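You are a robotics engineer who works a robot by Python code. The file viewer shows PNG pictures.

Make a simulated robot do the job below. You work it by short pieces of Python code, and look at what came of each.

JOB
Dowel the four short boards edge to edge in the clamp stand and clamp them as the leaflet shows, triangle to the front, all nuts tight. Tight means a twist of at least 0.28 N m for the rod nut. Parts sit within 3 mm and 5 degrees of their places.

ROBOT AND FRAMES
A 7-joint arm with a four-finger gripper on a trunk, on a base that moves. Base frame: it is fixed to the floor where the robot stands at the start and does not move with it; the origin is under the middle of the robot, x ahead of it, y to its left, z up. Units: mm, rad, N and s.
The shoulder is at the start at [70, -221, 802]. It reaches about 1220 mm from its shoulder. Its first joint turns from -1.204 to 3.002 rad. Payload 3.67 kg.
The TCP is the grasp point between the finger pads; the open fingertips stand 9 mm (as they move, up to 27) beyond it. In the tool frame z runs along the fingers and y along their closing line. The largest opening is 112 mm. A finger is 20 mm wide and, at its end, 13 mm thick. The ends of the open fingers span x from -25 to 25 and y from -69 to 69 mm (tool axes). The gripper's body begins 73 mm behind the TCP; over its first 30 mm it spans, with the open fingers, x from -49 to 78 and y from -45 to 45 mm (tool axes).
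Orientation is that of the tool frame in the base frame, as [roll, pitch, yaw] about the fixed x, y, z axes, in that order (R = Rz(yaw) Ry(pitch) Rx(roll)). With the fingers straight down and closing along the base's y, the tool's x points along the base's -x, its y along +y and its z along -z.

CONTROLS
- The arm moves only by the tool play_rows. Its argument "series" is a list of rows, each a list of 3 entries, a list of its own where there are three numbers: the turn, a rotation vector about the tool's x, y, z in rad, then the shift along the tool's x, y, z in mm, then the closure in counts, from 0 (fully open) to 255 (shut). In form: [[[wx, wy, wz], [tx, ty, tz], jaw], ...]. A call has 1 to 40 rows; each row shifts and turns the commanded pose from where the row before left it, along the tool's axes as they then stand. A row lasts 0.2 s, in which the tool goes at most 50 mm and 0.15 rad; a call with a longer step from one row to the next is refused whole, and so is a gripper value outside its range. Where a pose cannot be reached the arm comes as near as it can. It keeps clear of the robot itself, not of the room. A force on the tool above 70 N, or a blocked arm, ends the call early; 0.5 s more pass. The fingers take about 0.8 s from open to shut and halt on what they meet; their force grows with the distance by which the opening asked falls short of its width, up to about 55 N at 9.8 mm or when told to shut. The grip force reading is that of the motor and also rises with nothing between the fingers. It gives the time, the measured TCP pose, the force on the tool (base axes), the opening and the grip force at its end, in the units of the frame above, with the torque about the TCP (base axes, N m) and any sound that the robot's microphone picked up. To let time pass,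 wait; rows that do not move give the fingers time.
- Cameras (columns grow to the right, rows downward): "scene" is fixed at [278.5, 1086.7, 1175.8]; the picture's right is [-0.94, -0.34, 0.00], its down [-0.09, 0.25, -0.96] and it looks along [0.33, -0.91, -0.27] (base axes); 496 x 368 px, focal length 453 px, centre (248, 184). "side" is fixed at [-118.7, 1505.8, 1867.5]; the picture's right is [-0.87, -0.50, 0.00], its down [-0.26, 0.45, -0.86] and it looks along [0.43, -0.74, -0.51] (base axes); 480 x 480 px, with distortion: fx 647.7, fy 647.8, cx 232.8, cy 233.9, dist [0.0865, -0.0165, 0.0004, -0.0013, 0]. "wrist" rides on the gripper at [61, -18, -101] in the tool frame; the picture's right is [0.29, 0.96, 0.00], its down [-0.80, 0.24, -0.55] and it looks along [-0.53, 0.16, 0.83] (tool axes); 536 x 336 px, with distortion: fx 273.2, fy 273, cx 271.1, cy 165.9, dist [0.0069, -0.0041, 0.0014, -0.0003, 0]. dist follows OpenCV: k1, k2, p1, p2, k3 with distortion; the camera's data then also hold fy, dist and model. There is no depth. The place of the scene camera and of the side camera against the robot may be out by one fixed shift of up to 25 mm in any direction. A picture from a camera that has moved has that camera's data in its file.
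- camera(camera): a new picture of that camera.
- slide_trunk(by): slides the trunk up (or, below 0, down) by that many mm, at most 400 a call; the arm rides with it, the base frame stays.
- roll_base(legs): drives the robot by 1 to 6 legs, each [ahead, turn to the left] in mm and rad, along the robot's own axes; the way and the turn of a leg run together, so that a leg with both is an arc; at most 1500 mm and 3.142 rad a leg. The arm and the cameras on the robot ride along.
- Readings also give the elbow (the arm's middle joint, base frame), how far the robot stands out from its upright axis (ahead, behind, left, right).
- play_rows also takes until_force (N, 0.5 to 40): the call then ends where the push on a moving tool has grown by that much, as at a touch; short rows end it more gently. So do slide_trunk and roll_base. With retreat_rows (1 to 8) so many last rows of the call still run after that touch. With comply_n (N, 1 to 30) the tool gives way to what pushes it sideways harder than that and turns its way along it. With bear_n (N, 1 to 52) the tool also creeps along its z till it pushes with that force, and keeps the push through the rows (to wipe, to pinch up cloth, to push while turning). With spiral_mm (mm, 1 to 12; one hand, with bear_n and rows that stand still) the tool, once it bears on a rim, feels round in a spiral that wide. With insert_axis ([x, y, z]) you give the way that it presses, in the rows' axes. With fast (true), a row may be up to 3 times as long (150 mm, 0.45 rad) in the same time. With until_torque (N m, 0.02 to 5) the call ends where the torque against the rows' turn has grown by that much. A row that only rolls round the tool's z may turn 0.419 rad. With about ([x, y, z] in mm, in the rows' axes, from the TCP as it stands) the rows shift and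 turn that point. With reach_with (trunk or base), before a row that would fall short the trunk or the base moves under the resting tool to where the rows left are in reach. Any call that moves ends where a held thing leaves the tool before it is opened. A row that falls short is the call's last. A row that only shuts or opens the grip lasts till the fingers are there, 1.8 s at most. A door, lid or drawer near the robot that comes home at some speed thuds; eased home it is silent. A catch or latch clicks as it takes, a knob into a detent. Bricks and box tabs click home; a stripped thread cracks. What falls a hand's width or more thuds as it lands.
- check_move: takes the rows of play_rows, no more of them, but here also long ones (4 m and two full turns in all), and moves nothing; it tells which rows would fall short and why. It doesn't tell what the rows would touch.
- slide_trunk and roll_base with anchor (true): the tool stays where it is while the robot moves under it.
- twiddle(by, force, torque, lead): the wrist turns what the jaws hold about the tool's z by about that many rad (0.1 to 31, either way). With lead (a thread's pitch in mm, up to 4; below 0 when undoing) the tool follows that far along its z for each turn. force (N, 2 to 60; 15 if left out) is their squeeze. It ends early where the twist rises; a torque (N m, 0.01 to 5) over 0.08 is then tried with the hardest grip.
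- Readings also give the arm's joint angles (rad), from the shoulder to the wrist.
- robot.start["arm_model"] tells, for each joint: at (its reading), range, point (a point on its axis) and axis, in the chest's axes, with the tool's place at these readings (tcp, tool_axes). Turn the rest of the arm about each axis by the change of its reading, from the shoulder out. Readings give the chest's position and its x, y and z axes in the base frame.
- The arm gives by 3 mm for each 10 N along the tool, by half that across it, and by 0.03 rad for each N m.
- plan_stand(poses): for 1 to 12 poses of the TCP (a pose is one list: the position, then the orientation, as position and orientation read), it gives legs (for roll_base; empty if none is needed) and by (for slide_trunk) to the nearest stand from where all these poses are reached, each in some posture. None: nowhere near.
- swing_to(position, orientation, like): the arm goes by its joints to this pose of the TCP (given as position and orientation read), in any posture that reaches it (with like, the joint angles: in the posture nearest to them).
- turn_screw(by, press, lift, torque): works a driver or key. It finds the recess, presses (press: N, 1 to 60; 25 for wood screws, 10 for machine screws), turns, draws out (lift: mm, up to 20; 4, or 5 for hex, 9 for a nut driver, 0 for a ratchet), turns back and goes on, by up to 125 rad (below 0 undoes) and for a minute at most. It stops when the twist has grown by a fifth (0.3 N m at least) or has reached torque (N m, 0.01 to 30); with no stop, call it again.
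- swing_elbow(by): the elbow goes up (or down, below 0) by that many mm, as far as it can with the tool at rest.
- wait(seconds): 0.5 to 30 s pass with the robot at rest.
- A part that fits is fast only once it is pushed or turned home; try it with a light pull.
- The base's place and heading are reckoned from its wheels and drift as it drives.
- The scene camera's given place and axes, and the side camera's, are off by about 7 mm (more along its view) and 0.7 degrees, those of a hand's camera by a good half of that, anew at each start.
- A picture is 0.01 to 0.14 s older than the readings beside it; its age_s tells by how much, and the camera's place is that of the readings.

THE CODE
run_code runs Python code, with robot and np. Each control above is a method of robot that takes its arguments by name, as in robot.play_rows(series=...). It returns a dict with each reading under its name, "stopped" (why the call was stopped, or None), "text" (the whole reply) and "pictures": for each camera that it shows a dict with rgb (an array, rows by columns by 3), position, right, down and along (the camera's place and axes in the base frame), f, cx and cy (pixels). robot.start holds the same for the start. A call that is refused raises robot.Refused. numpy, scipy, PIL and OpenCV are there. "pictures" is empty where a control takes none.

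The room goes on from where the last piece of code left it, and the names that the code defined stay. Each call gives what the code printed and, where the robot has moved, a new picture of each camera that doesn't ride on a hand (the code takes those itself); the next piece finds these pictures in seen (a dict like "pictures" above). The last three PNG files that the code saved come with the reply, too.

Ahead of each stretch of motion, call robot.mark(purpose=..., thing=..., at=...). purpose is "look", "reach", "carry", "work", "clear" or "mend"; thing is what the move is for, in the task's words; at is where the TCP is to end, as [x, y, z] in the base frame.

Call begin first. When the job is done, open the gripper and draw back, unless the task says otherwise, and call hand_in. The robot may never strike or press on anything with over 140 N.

Request:
begin()

```text
The code runs in /workdir/runs/start0.
time: 0.0
position: [353.6, 263.0, 1120.3]
orientation: [-3.141, -0.002, -3.141]
force: [-0.4, 0.1, 0.0]
moment: [0.03, -0.02, 0.02]
opening: 111.8
grip_force: 0.1
joint angles: [2.332, -0.017, 1.96, 1.511, 2.354, 1.88, -1.326]
elbow: [435.6, -177.0, 1169.9]
trunk travel left (down, up): [-250.0, 590.0]
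robot x, y, heading: [3.7, -1.2, -0.004]
stands out: [528.0, 280.0, 342.0, 300.0]
chest position: [0.2, 0.1, 802.6]
chest axes: [[1.0, 0.0, -0.0001], [0.0, 1.0, 0.0001], [0.0001, -0.0001, 1.0]]
at 0 s; pictures: scene, side
```

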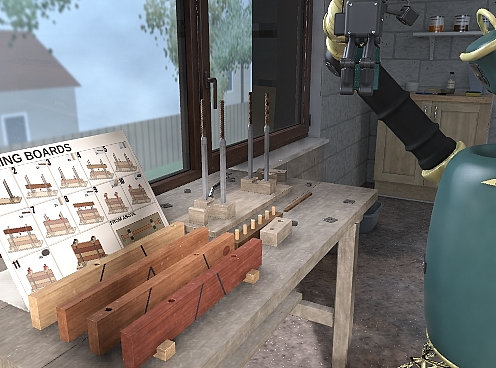

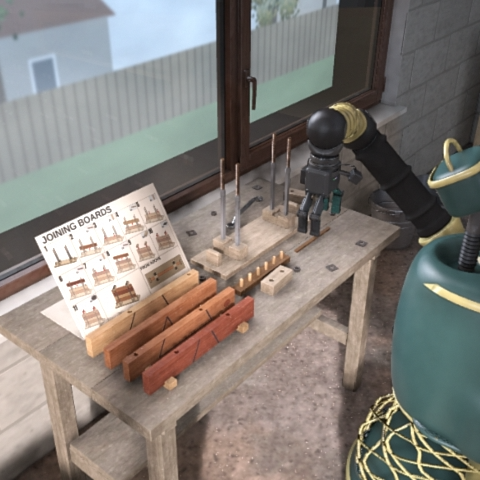

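```python
import numpy as np, cv2, os
from PIL import Image
s=robot.start
print(s.keys())
print(s['arm_model'])
for k,v in s['pictures'].items():
    print(k,{a:b for a,b in v.items() if a!='rgb'})
r=robot.camera(camera='wrist')
print(r['text'])
w=r['pictures']['wrist']
print({a:b for a,b in w.items() if a!='rgb'})
def save(im,name,sc=2,box=None):
    im=np.asarray(im)
    if box is not None:
        im=im[box[1]:box[3],box[0]:box[2]]
    im=cv2.resize(im,None,fx=sc,fy=sc,interpolation=cv2.INTER_CUBIC)
    Image.fromarray(im).save(name)
save(w['rgb'],'w.png',2)
save(s['pictures']['scene']['rgb'],'sc.png',3)
save(s['pictures']['side']['rgb'],'sd.png',3)
```

```text
dict_keys(['stopped', 'text', 'time', 'position', 'orientation', 'force', 'moment', 'opening', 'grip_force', 'joint angles', 'elbow', 'trunk travel left (down, up)', 'robot x, y, heading', 'stands out', 'chest position', 'chest axes', 'pictures', 'arm_model'])
{'at': [2.33211, -0.01693, 1.9607, 1.51146, 2.35532, 1.88042, -1.32662], 'range': [[-1.15192, 2.96706], [-0.40143, 2.56563], [-2.56563, 2.56563], [0.03491, 2.51327], [-2.86234, 2.86234], [-2.00713, 2.00713], [-3.00197, 3.00197]], 'point': [[69.9, -136.1, 0.1], [69.9, -221.4, 0.1], [182.8, -218.8, 107.7], [436.2, -178.8, 368.5], [427.8, -38.2, 439.9], [352.7, 263.5, 539.4], [352.7, 263.5, 484.4]], 'axis': [[0.0, -1.0, 0.0001], [0.69, -0.0001, -0.7238], [0.7237, 0.017, 0.6899], [-0.6335, -0.3801, 0.6739], [-0.2303, 0.9242, 0.3047], [-0.9703, -0.2417, -0.0002], [0.0002, 0.0, -1.0]], 'slides': [False, False, False, False, False, False, False], 'tcp': [352.7, 263.5, 317.9], 'tool_axes': [[-1.0, 0.0001, -0.0002], [0.0001, 1.0, 0.0], [0.0002, 0.0, -1.0]]}
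scene {'position': array([ 278.5, 1086.7, 1175.8]), 'right': array([-0.9411, -0.3381,  0.    ]), 'down': array([-0.0913,  0.2542, -0.9628]), 'along': array([ 0.3256, -0.9061, -0.2701]), 'f': 453.4, 'cx': 248.0, 'cy': 184.0, 'age_s': 0.09}
wrist {'position': array([ 292.1,  244.3, 1220. ]), 'right': array([-2.892e-01,  9.572e-01,  7.000e-04]), 'down': array([0.7979, 0.2407, 0.5527]), 'along': array([ 0.5289,  0.1604, -0.8334]), 'f': 273.2, 'cx': 271.1, 'cy': 165.9, 'fy': 273.0, 'dist': array([ 0.0069, -0.0041,  0.0014, -0.0003,  0.    ]), 'model': 'radial', 'age_s': 0.079}
side {'position': array([-118.7, 1505.8, 1867.5]), 'right': array([-0.8667, -0.4988,  0.    ]), 'down': array([-0.2563,  0.4454, -0.8579]), 'along': array([ 0.4279, -0.7436, -0.5138]), 'f': 647.7, 'cx': 232.8, 'cy': 233.9, 'fy': 647.8, 'dist': array([ 0.0865, -0.0165,  0.0004, -0.0013,  0.    ]), 'model': 'radial', 'age_s': 0.09}
taken
{'position': array([ 292.1,  244.3, 1220. ]), 'right': array([-2.892e-01,  9.572e-01,  7.000e-04]), 'down': array([0.7979, 0.2407, 0.5527]), 'along': array([ 0.5289,  0.1604, -0.8334]), 'f': 273.2, 'cx': 271.1, 'cy': 165.9, 'fy': 273.0, 'dist': array([ 0.0069, -0.0041,  0.0014, -0.0003,  0.    ]), 'model': 'radial', 'age_s': 0.079}
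at 0 s; pictures: w.png, sc.png, sd.png
```

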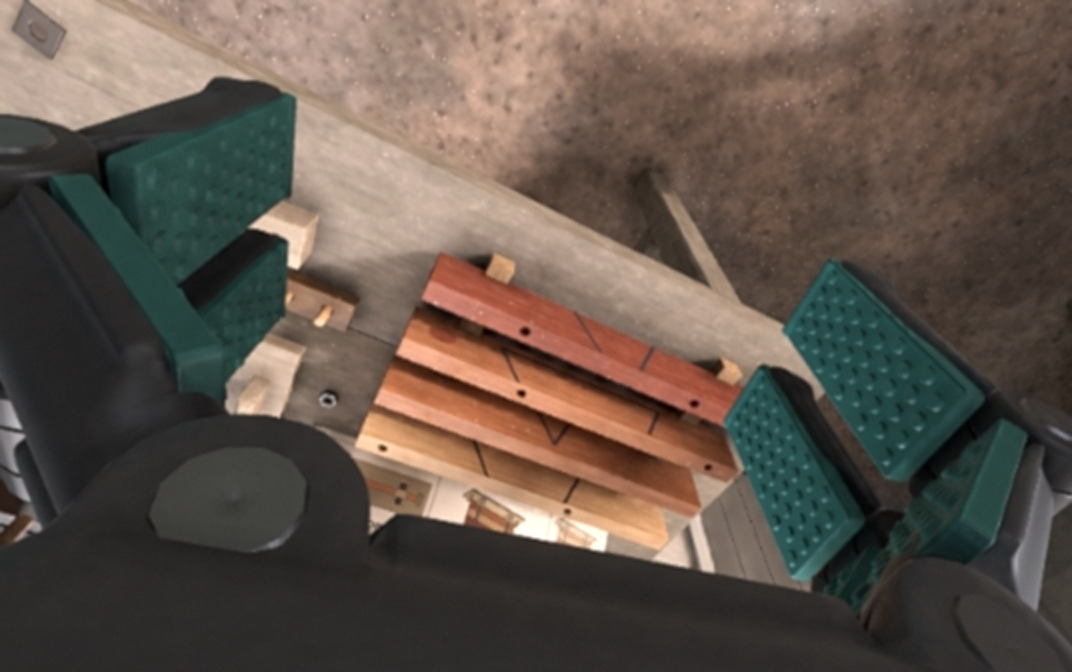

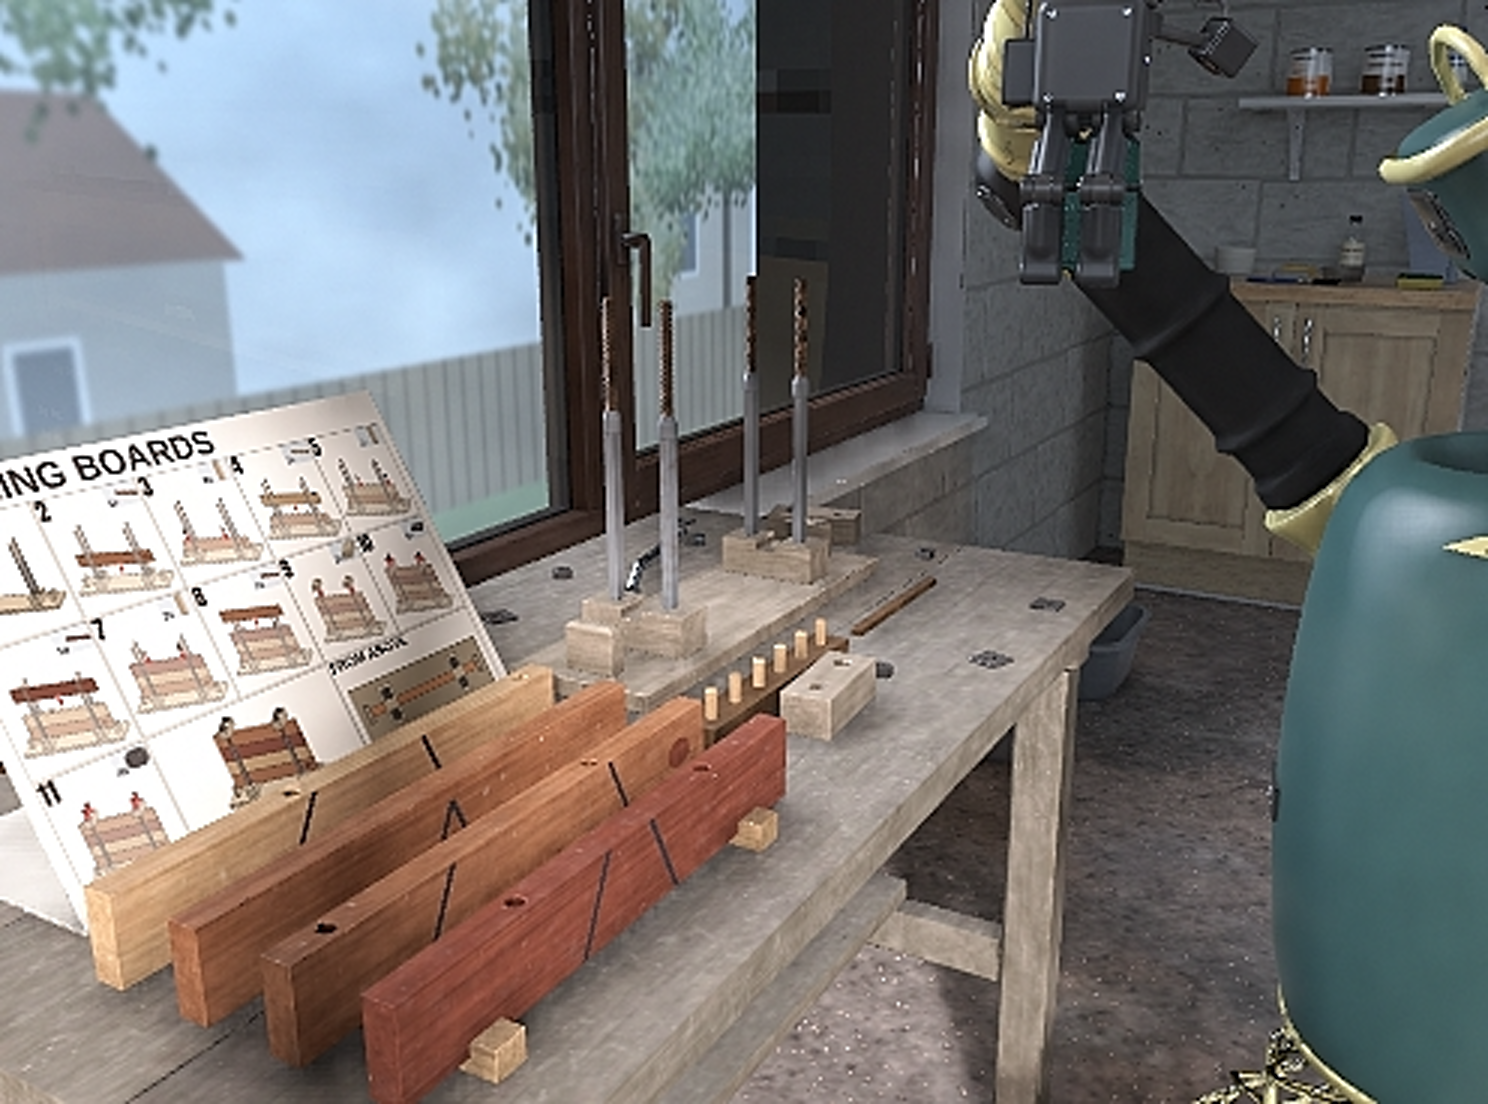

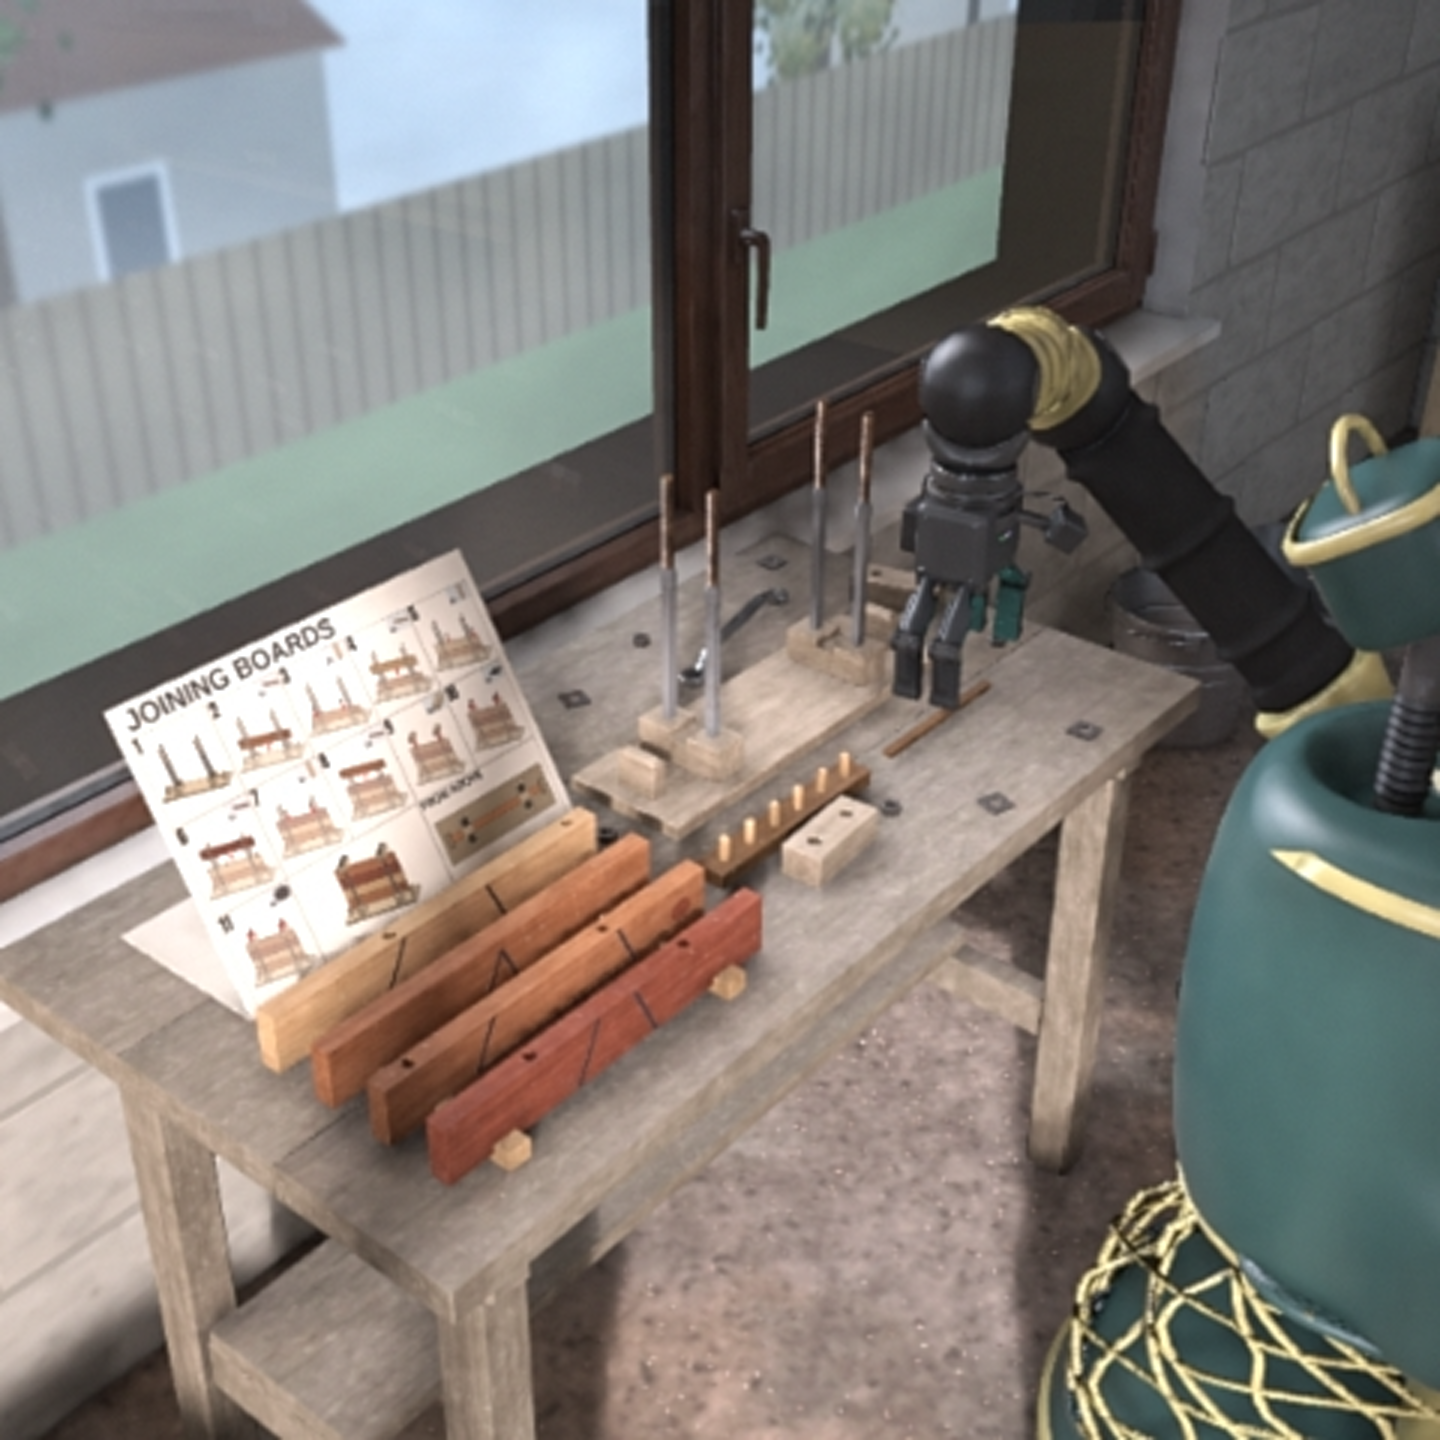

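```python
def cam(name,n=1):
    ims=[]
    for i in range(n):
        p=robot.camera(camera=name)['pictures'][name]
        ims.append(p['rgb'].astype(np.float32))
    p=dict(p); p['rgb']=np.clip(np.mean(ims,0)+0.5,0,255).astype(np.uint8)
    return p
S0=cam('scene',8); D0=cam('side',8); W0=cam('wrist',4)
save(S0['rgb'],'a.png',7,(0,120,180,320))
save(D0['rgb'],'b.png',8,(30,175,200,345))
save(S0['rgb'],'c.png',6,(150,80,390,270))
```

```text
at 0 s; pictures: a.png, b.png, c.png
```

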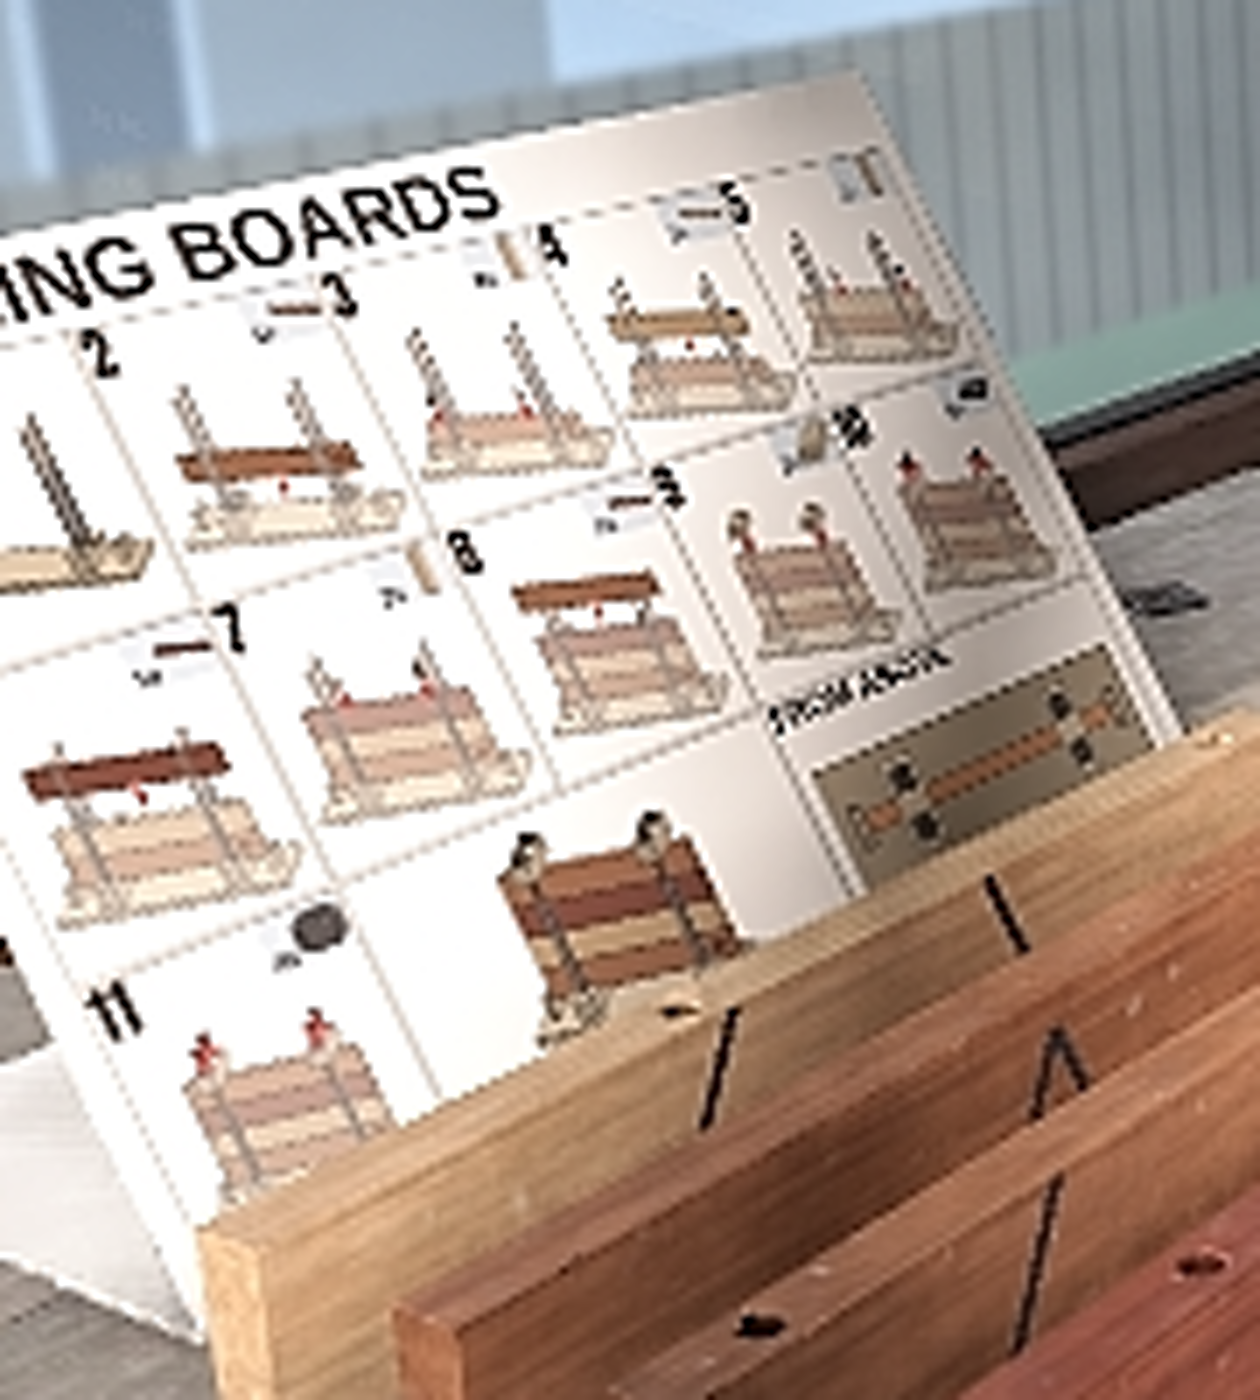

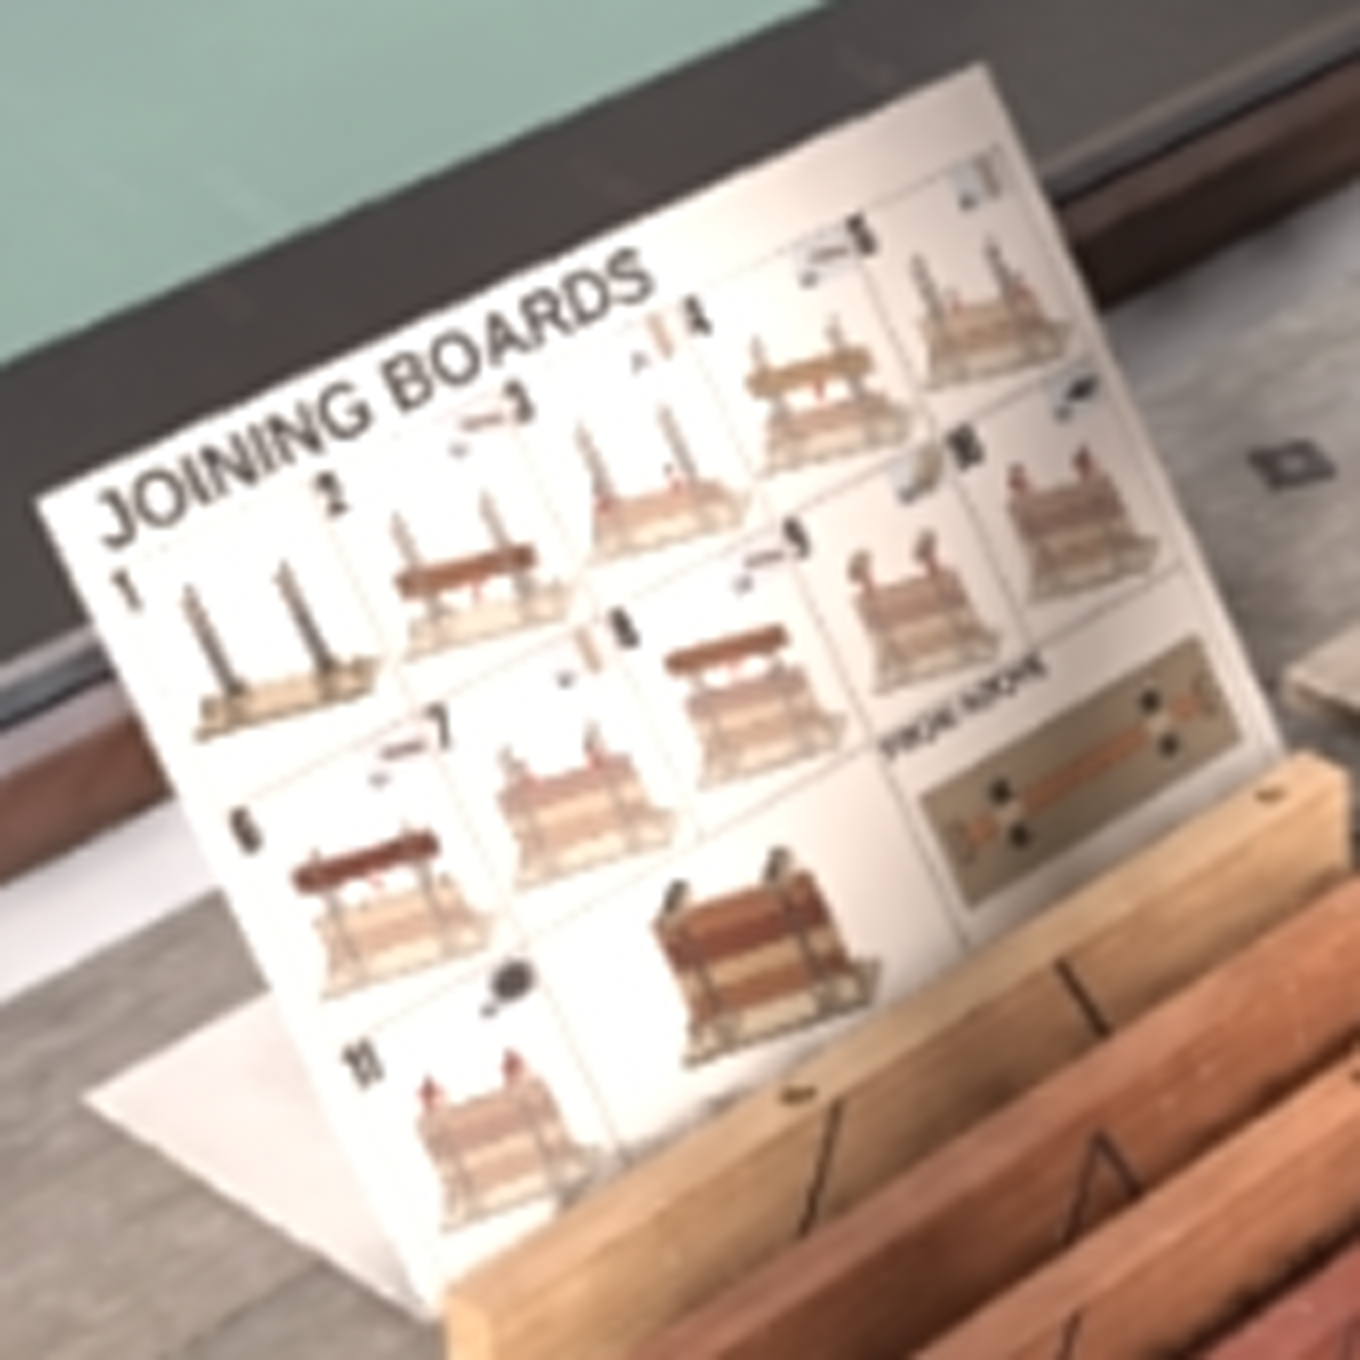

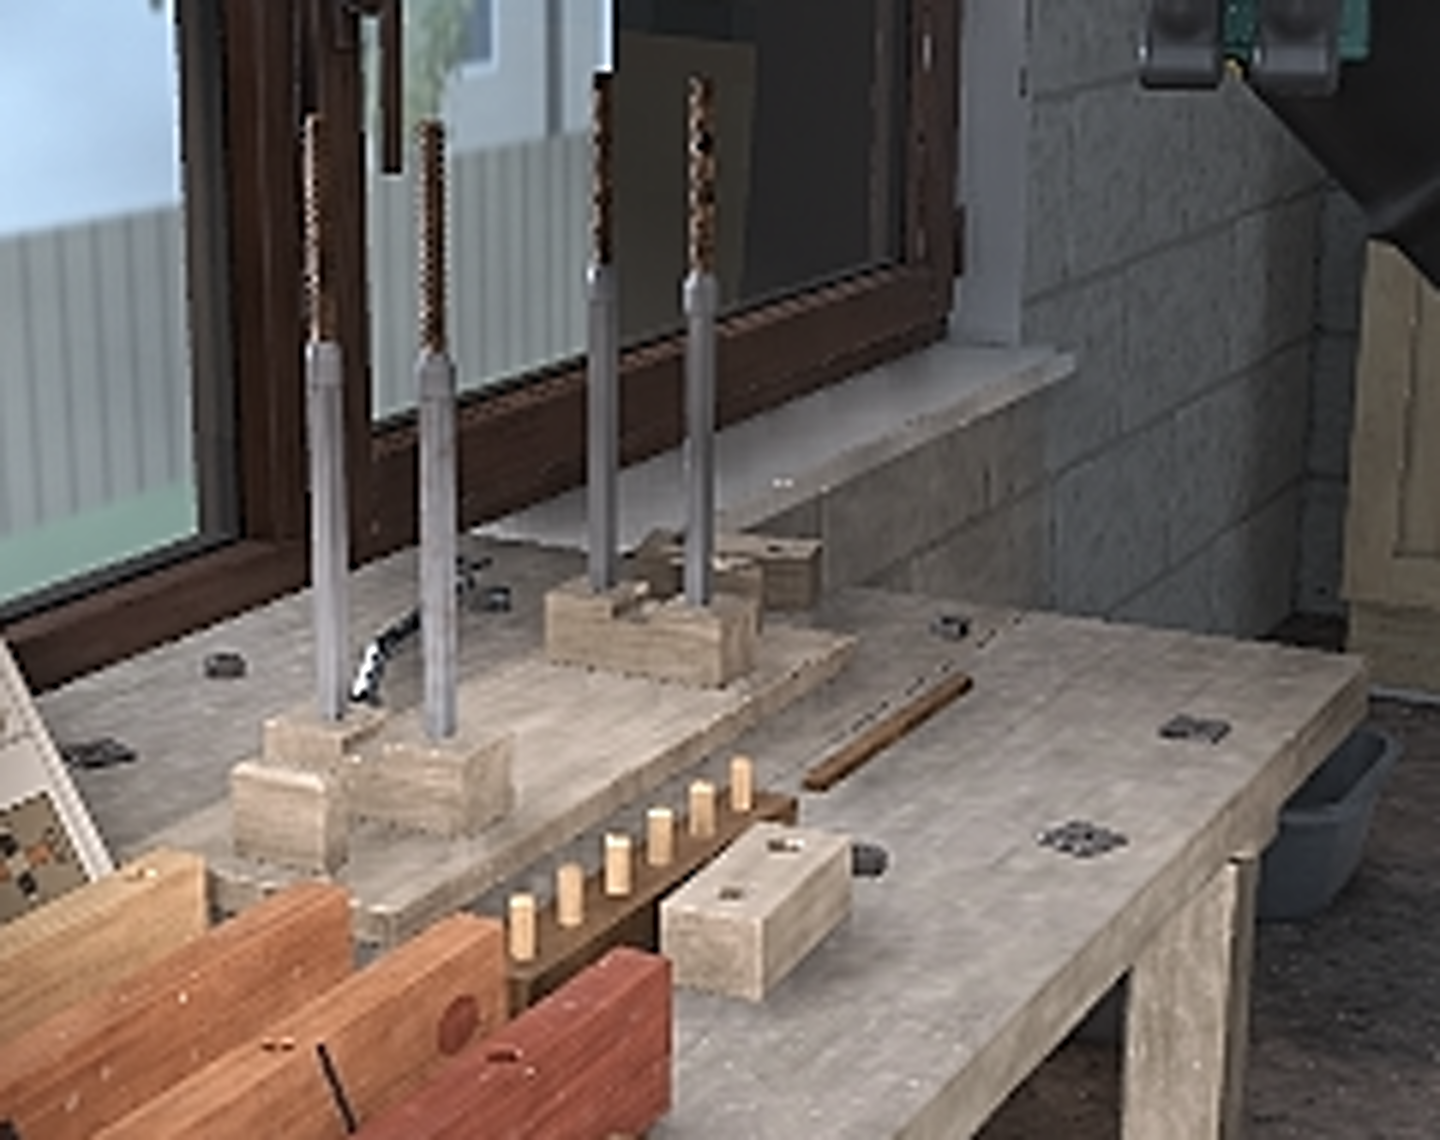

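```python
from scipy.spatial.transform import Rotation as Rot
from scipy.optimize import least_squares
def camR(p):
    R=np.array([p['right'],p['down'],p['along']],float)
    u,s_,vt=np.linalg.svd(R); return u@vt   # rows = cam axes
def KK(p):
    return np.array([[p['f'],0,p['cx']],[0,p.get('fy',p['f']),p['cy']],[0,0,1.]]), np.array(p.get('dist',np.zeros(5)),float)
def proj(p,X):
    X=np.atleast_2d(np.array(X,float)); K,d=KK(p)
    Xc=(X-p['position'])@camR(p).T
    uv,_=cv2.projectPoints(Xc.reshape(-1,1,3),np.zeros(3),np.zeros(3),K,d)
    return uv.reshape(-1,2)
def ray(p,uv):
    K,d=KK(p)
    n=cv2.undistortPoints(np.array(uv,float).reshape(-1,1,2),K,d).reshape(2)
    v=camR(p).T@np.array([n[0],n[1],1]); return v/np.linalg.norm(v)
def onz(p,uv,z):
    v=ray(p,uv); return p['position']+v*(z-p['position'][2])/v[2]
def tri(obs):
    A=np.zeros((3,3));b=np.zeros(3)
    for p,uv in obs:
        v=ray(p,uv); M=np.eye(3)-np.outer(v,v); A+=M;b+=M@p['position']
    X=np.linalg.solve(A,b)
    return X,[np.round(proj(p,X)[0]-uv,1) for p,uv in obs]
def crop(p,box,sc,name,pts=None,grid=10,gain=1.0):
    im=p['rgb'] if isinstance(p,dict) else p
    x0,y0,x1,y1=box
    x0=max(0,x0);y0=max(0,y0)
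    c=cv2.resize(im[y0:y1,x0:x1],None,fx=sc,fy=sc,interpolation=cv2.INTER_CUBIC)
    if gain!=1: c=np.clip(255*(c/255.)**(1/gain),0,255).astype(np.uint8)
    c=np.ascontiguousarray(c)
    if grid:
        for x in range((x0//grid+1)*grid,x1,grid):
            X=int((x-x0+0.5)*sc); cv2.line(c,(X,0),(X,8),(255,255,0),1); cv2.putText(c,str(x),(X-14,22),0,0.42,(255,255,0),1)
        for y in range((y0//grid+1)*grid,y1,grid):
            Y=int((y-y0+0.5)*sc); cv2.line(c,(0,Y),(8,Y),(255,255,0),1); cv2.putText(c,str(y),(10,Y+4),0,0.42,(255,255,0),1)
    if pts is not None:
        for u,v in np.array(pts).reshape(-1,2):
            if abs(u)<5000 and abs(v)<5000:
                cv2.drawMarker(c,(int(round((u-x0+0.5)*sc-0.5)),int(round((v-y0+0.5)*sc-0.5))),(0,255,0),cv2.MARKER_CROSS,7,1)
    Image.fromarray(c).save(name)
np.set_printoptions(suppress=True,precision=2,linewidth=150)
crop(D0,(170,120,400,310),6,'a.png')
crop(D0,(70,255,270,405),7,'b.png')
crop(S0,(20,200,280,368),6,'c.png')
```

```text
at 0 s; pictures: a.png, b.png, c.png
```

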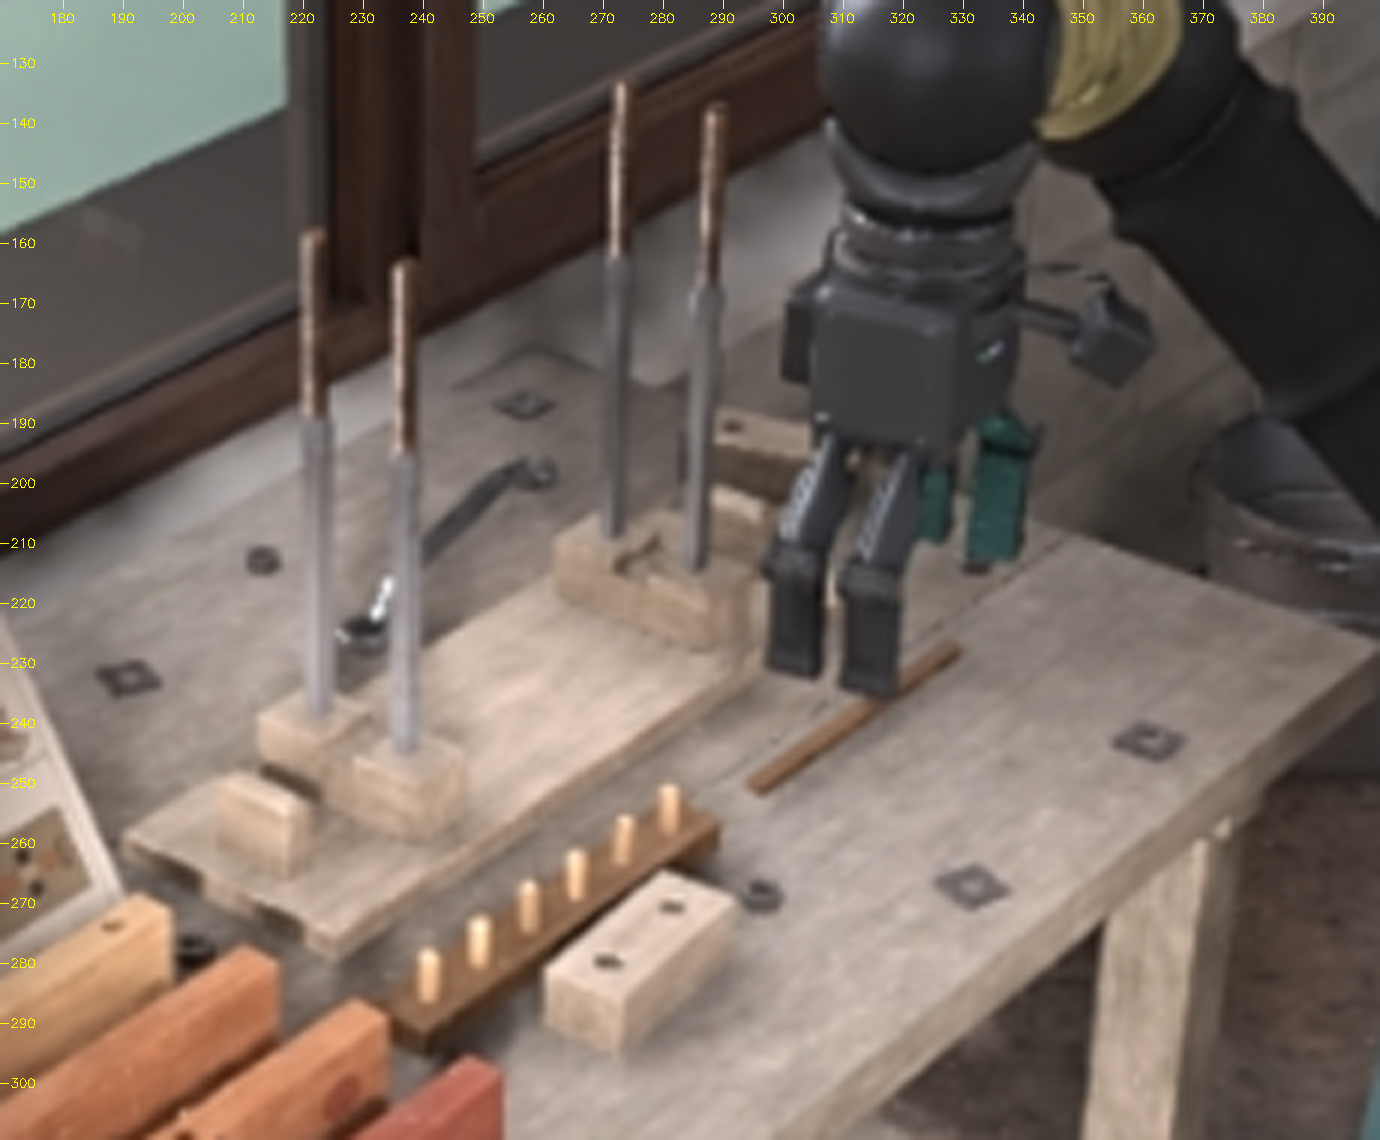

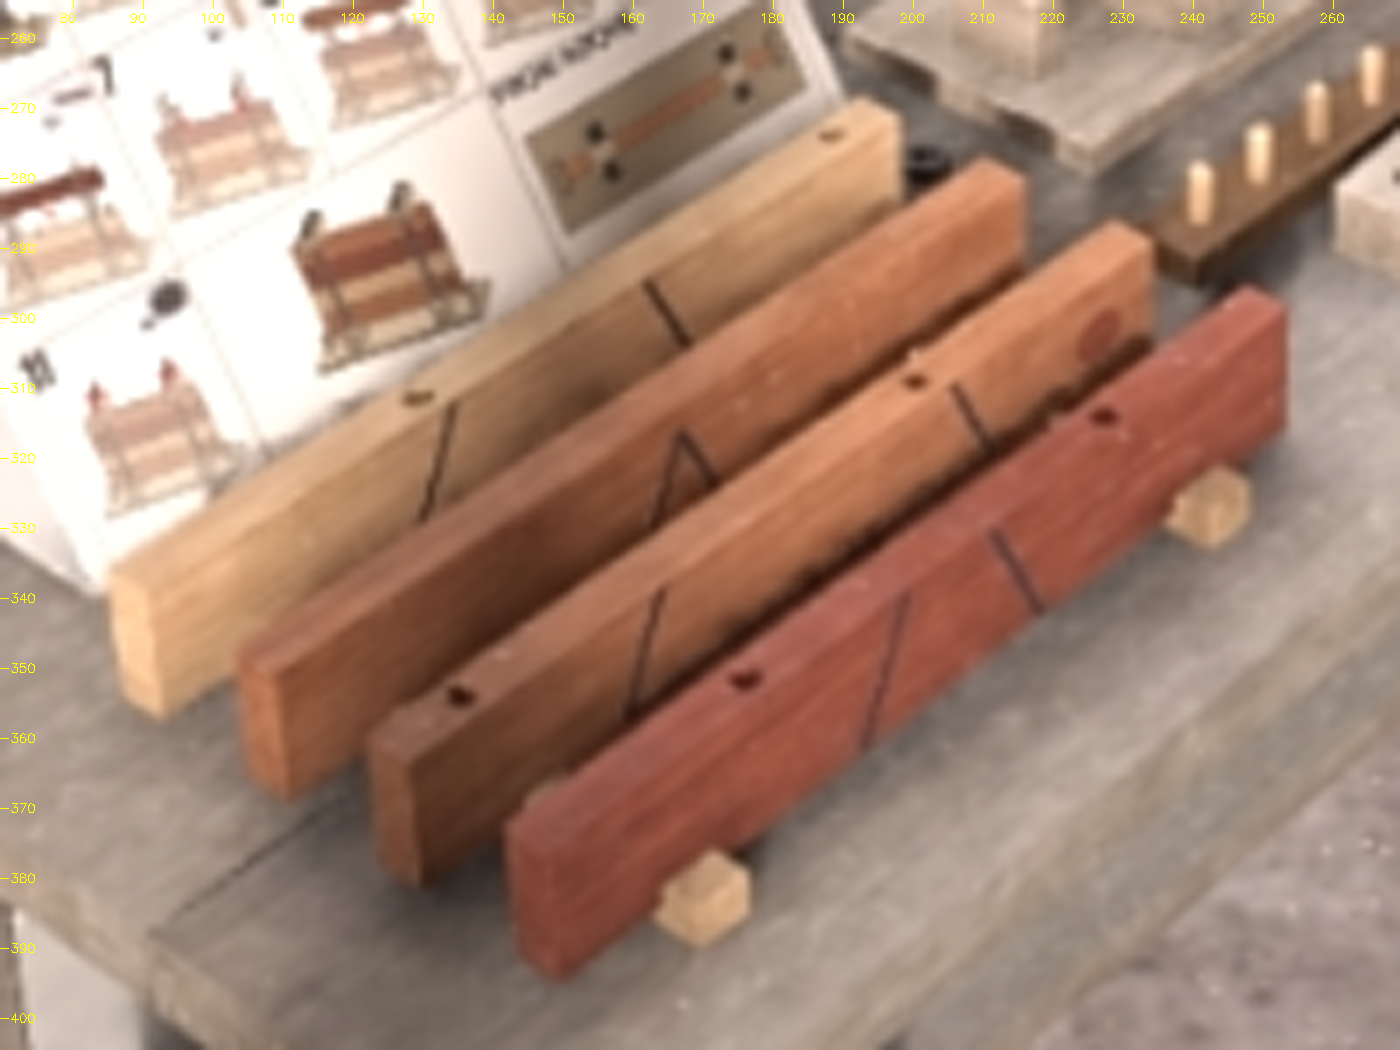

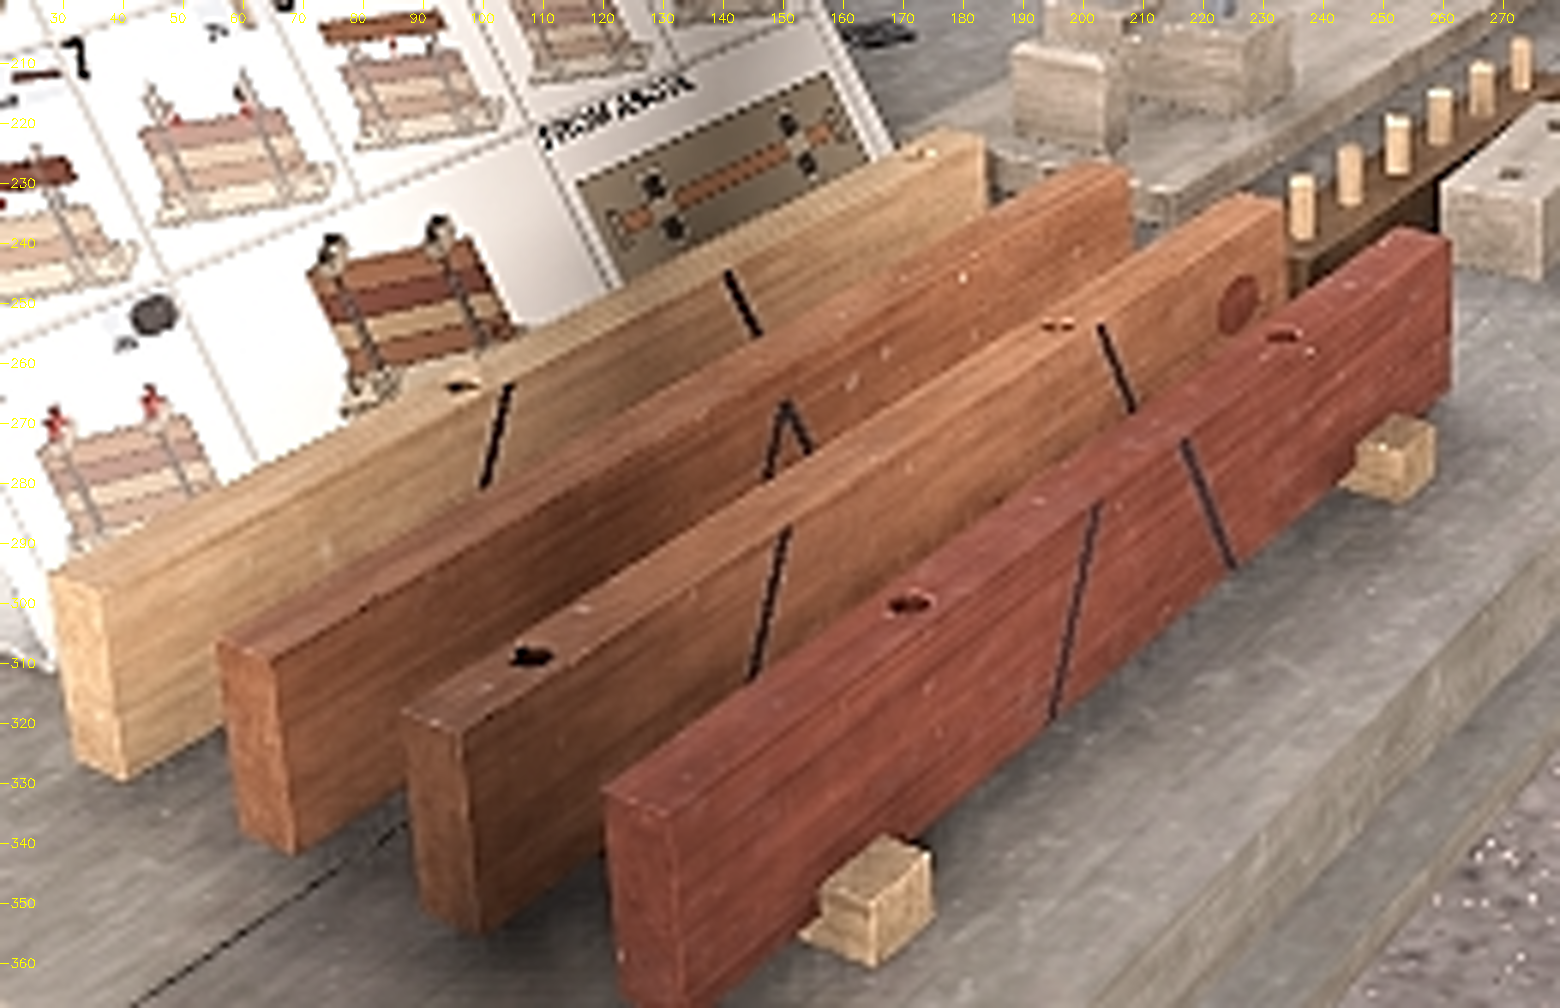

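```python
def cv(x0,y0,sc): return lambda X,Y: (x0+(X+0.5)/sc-0.5,y0+(Y+0.5)/sc-0.5)
da=cv(170,120,6); db=cv(70,255,7); sc_=cv(20,200,6); sb=cv(150,80,6); w2=cv(0,0,2)
F={
'red_h1':[(S0,sc_(908,604)),(D0,db(746,680)),(W0,w2(694,403))],
'red_h2':[(S0,sc_(1286,336)),(D0,db(1103,416)),(W0,w2(525,331))],
'or_h1':[(S0,sc_(531,657)),(D0,db(459,696)),(W0,w2(708,467))],
'or_h2':[(S0,sc_(1059,326)),(D0,db(915,381)),(W0,w2(521,393))],
'li_h1':[(S0,sc_(464,385)),(D0,db(417,398)),(W0,w2(567,512))],
'li_h2':[(S0,sc_(919,152)),(D0,db(831,135)),(W0,w2(383,448))],
'apex':[(S0,sc_(786,403)),(D0,db(682,432)),(W0,w2(555,443))],
'red_tl':[(S0,sc_(672,812)),(D0,db(552,850))],
'red_tr':[(S0,sc_(1450,240)),(D0,db(1286,306)),(W0,w2(423,299))][:2],
'or_tl':[(S0,sc_(464,732)),(D0,db(414,762))],
'or_bl':[(S0,sc_(482,935)),(D0,db(420,888))],
'top_tl':[(S0,sc_(275,655)),(D0,db(281,676))],
'top_bl':[(S0,sc_(294,854)),(D0,db(289,800))],
'li_tl':[(S0,sc_(103,590)),(D0,db(151,597))],
'li_bl':[(S0,sc_(123,780)),(D0,db(163,720))],
'rodLB':[(S0,sb(316,116)),(D0,da(313,232))],
'rodLF':[(S0,sb(430,121)),(D0,da(405,261))],
'rodRB':[(S0,sb(604,73)),(D0,da(623,84))],
'rodRF':[(S0,sb(701,77)),(D0,da(715,105))],
'rodLFb':[(S0,sb(440,736)),(D0,da(404,749))],
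'rodRFb':[(S0,sb(697,604)),(D0,da(694,568))],
'rodLFs':[(S0,sb(436,350)),(D0,da(405,455))],
'dow1':[(S0,sb(522,899)),(D0,da(429,955))],
'dow6':[(S0,sb(741,761)),(D0,da(669,790))],
'caul1a':[(S0,sb(731,893)),(D0,da(607,961))],
'caul1b':[(S0,sb(785,846)),(D0,da(671,906))],
'nutA':[(S0,sb(866,858)),(D0,da(760,893))],
'nutB':[(S0,sb(225,662)),(D0,da(262,559))],
'nutC':[(D0,da(192,946)),(W0,w2(328,399))],
'wA':[(S0,sb(1083,838)),(D0,da(972,886)),(W0,w2(38,31))],
'wB':[(S0,sb(1194,729)),(D0,da(1149,740))],
'wC':[(S0,sb(95,752)),(D0,da(128,678))],
'wD':[(S0,sb(470,570)),(D0,da(523,403))],
}
T={}
for k,o in F.items():
    X,e=tri(o); T[k]=X; print(k,X,e)
```

```text
red_h1 [615.76 506.74 788.28] [array([2.8, 3.2]), array([0.8, 0.3]), array([-0.6,  4.2])]
red_h2 [581.32 312.87 788.34] [array([2.4, 3. ]), array([1.3, 0.1]), array([-0.7,  5.2])]
or_h1 [697.93 563.76 788.21] [array([1.8, 3. ]), array([1.1, 0.5]), array([-0.4,  3.5])]
or_h2 [656.83 329.88 787.37] [array([2.2, 3. ]), array([1. , 0.1]), array([-0.7,  4.6])]
li_h1 [818.8  434.08 787.49] [array([1.5, 2.7]), array([0.5, 0. ]), array([-0.3,  2.9])]
li_h2 [779.29 203.58 786.84] [array([2. , 3.3]), array([ 0.7, -0.2]), array([-0.7,  4.5])]
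apex [726.68 389.16 775.02] [array([2.3, 3. ]), array([0.7, 0.3]), array([-0.6,  4.1])]
red_tl [618.45 620.62 801.21] [array([0.4, 0. ]), array([-0.2, -0. ])]
red_tr [554.47 227.41 797.7 ] [array([1.2, 0.7]), array([-0.8, -0.6])]
or_tl [684.23 610.29 802.13] [array([ 0.5, -0. ]), array([-0.3,  0. ])]
or_bl [685.68 610.89 744.45] [array([-0.1,  0. ]), array([ 0.1, -0. ])]
top_tl [749.6  600.36 804.47] [array([ 0.5, -0.1]), array([-0.3,  0.1])]
top_bl [754.92 597.47 742.71] [array([ 0.1, -0. ]), array([-0.1,  0. ])]
li_tl [816.9  589.11 803.8 ] [array([ 0.1, -0. ]), array([-0.,  0.])]
li_bl [819.37 589.07 745.29] [array([ 0.1, -0. ]), array([-0.,  0.])]
rodLB [ 799.08  -15.71 1067.79] [array([1.4, 0.4]), array([-1.2, -0.3])]
rodLF [ 742.17   -8.92 1067.89] [array([1.3, 0.4]), array([-1.1, -0.4])]
rodRB [ 750.67 -259.92 1070.37] [array([1.3, 0.5]), array([-1.2, -0.5])]
rodRF [ 697.85 -261.89 1069.05] [array([1.6, 0.6]), array([-1.5, -0.7])]
rodLFb [739.31  -3.8  790.8 ] [array([1.4, 0.5]), array([-1.2, -0.5])]
rodRFb [ 694.4  -255.37  791.91] [array([1.7, 0.8]), array([-1.5, -0.9])]
rodLFs [733.31   7.43 971.11] [array([1.5, 0.5]), array([-1.3, -0.5])]
dow1 [647.26 132.12 773.46] [array([1.4, 0.6]), array([-1.1, -0.6])]
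dow6 [613.36 -63.62 773.35] [array([1.5, 0.8]), array([-1.2, -0.8])]
caul1a [573.48  84.73 767.74] [array([1.5, 0.9]), array([-1.2, -0.8])]
caul1b [566.86  27.06 768.89] [array([1.4, 0.8]), array([-1.2, -0.8])]
nutA [549.25 -45.04 740.4 ] [array([1.2, 0.7]), array([-1. , -0.8])]
nutB [ 951.62 -204.44  749.38] [array([1.6, 0.4]), array([-1.4, -0.4])]
nutC [786.67 120.33 715.59] [array([1. , 1.6]), array([-1. ,  2.2])]
wA [ 456.8  -121.75  731.47] [array([3.7, 1.9]), array([ 0.7, -0.8]), array([1.9, 8.7])]
wB [ 434.68 -302.43  734.07] [array([1.8, 1.3]), array([-1.6, -1.4])]
wC [949.67 -56.73 743.66] [array([1.6, 0.3]), array([-1.4, -0.3])]
wD [ 923.25 -485.66  736.38] [array([0.7, 0.2]), array([-0.6, -0.3])]
at 0 s; pictures: none, as the robot has not moved
```

```python
def Rrpy(o): return Rot.from_euler('xyz',o).as_matrix()
P0=np.array(s['position']);R0=Rrpy(s['orientation'])
tips=[[x,y,9] for x in(-25,-5,5,25) for y in(-69,-56,56,69)]
tw=P0+np.array(tips)@R0.T
crop(S0,(315,0,430,110),10,'a.png',proj(S0,tw),gain=1.6)
crop(W0,(0,20,200,230),6,'b.png',proj(W0,tw),gain=1.6)
crop(W0,(336,110,536,320),6,'c.png',proj(W0,tw),gain=1.6)
print(s['position'],s['orientation'],s['joint angles'])
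```

```text
[353.6, 263.0, 1120.3] [-3.141, -0.002, -3.141] [2.332, -0.017, 1.96, 1.511, 2.354, 1.88, -1.326]
at 0 s; pictures: a.png, b.png, c.png
```

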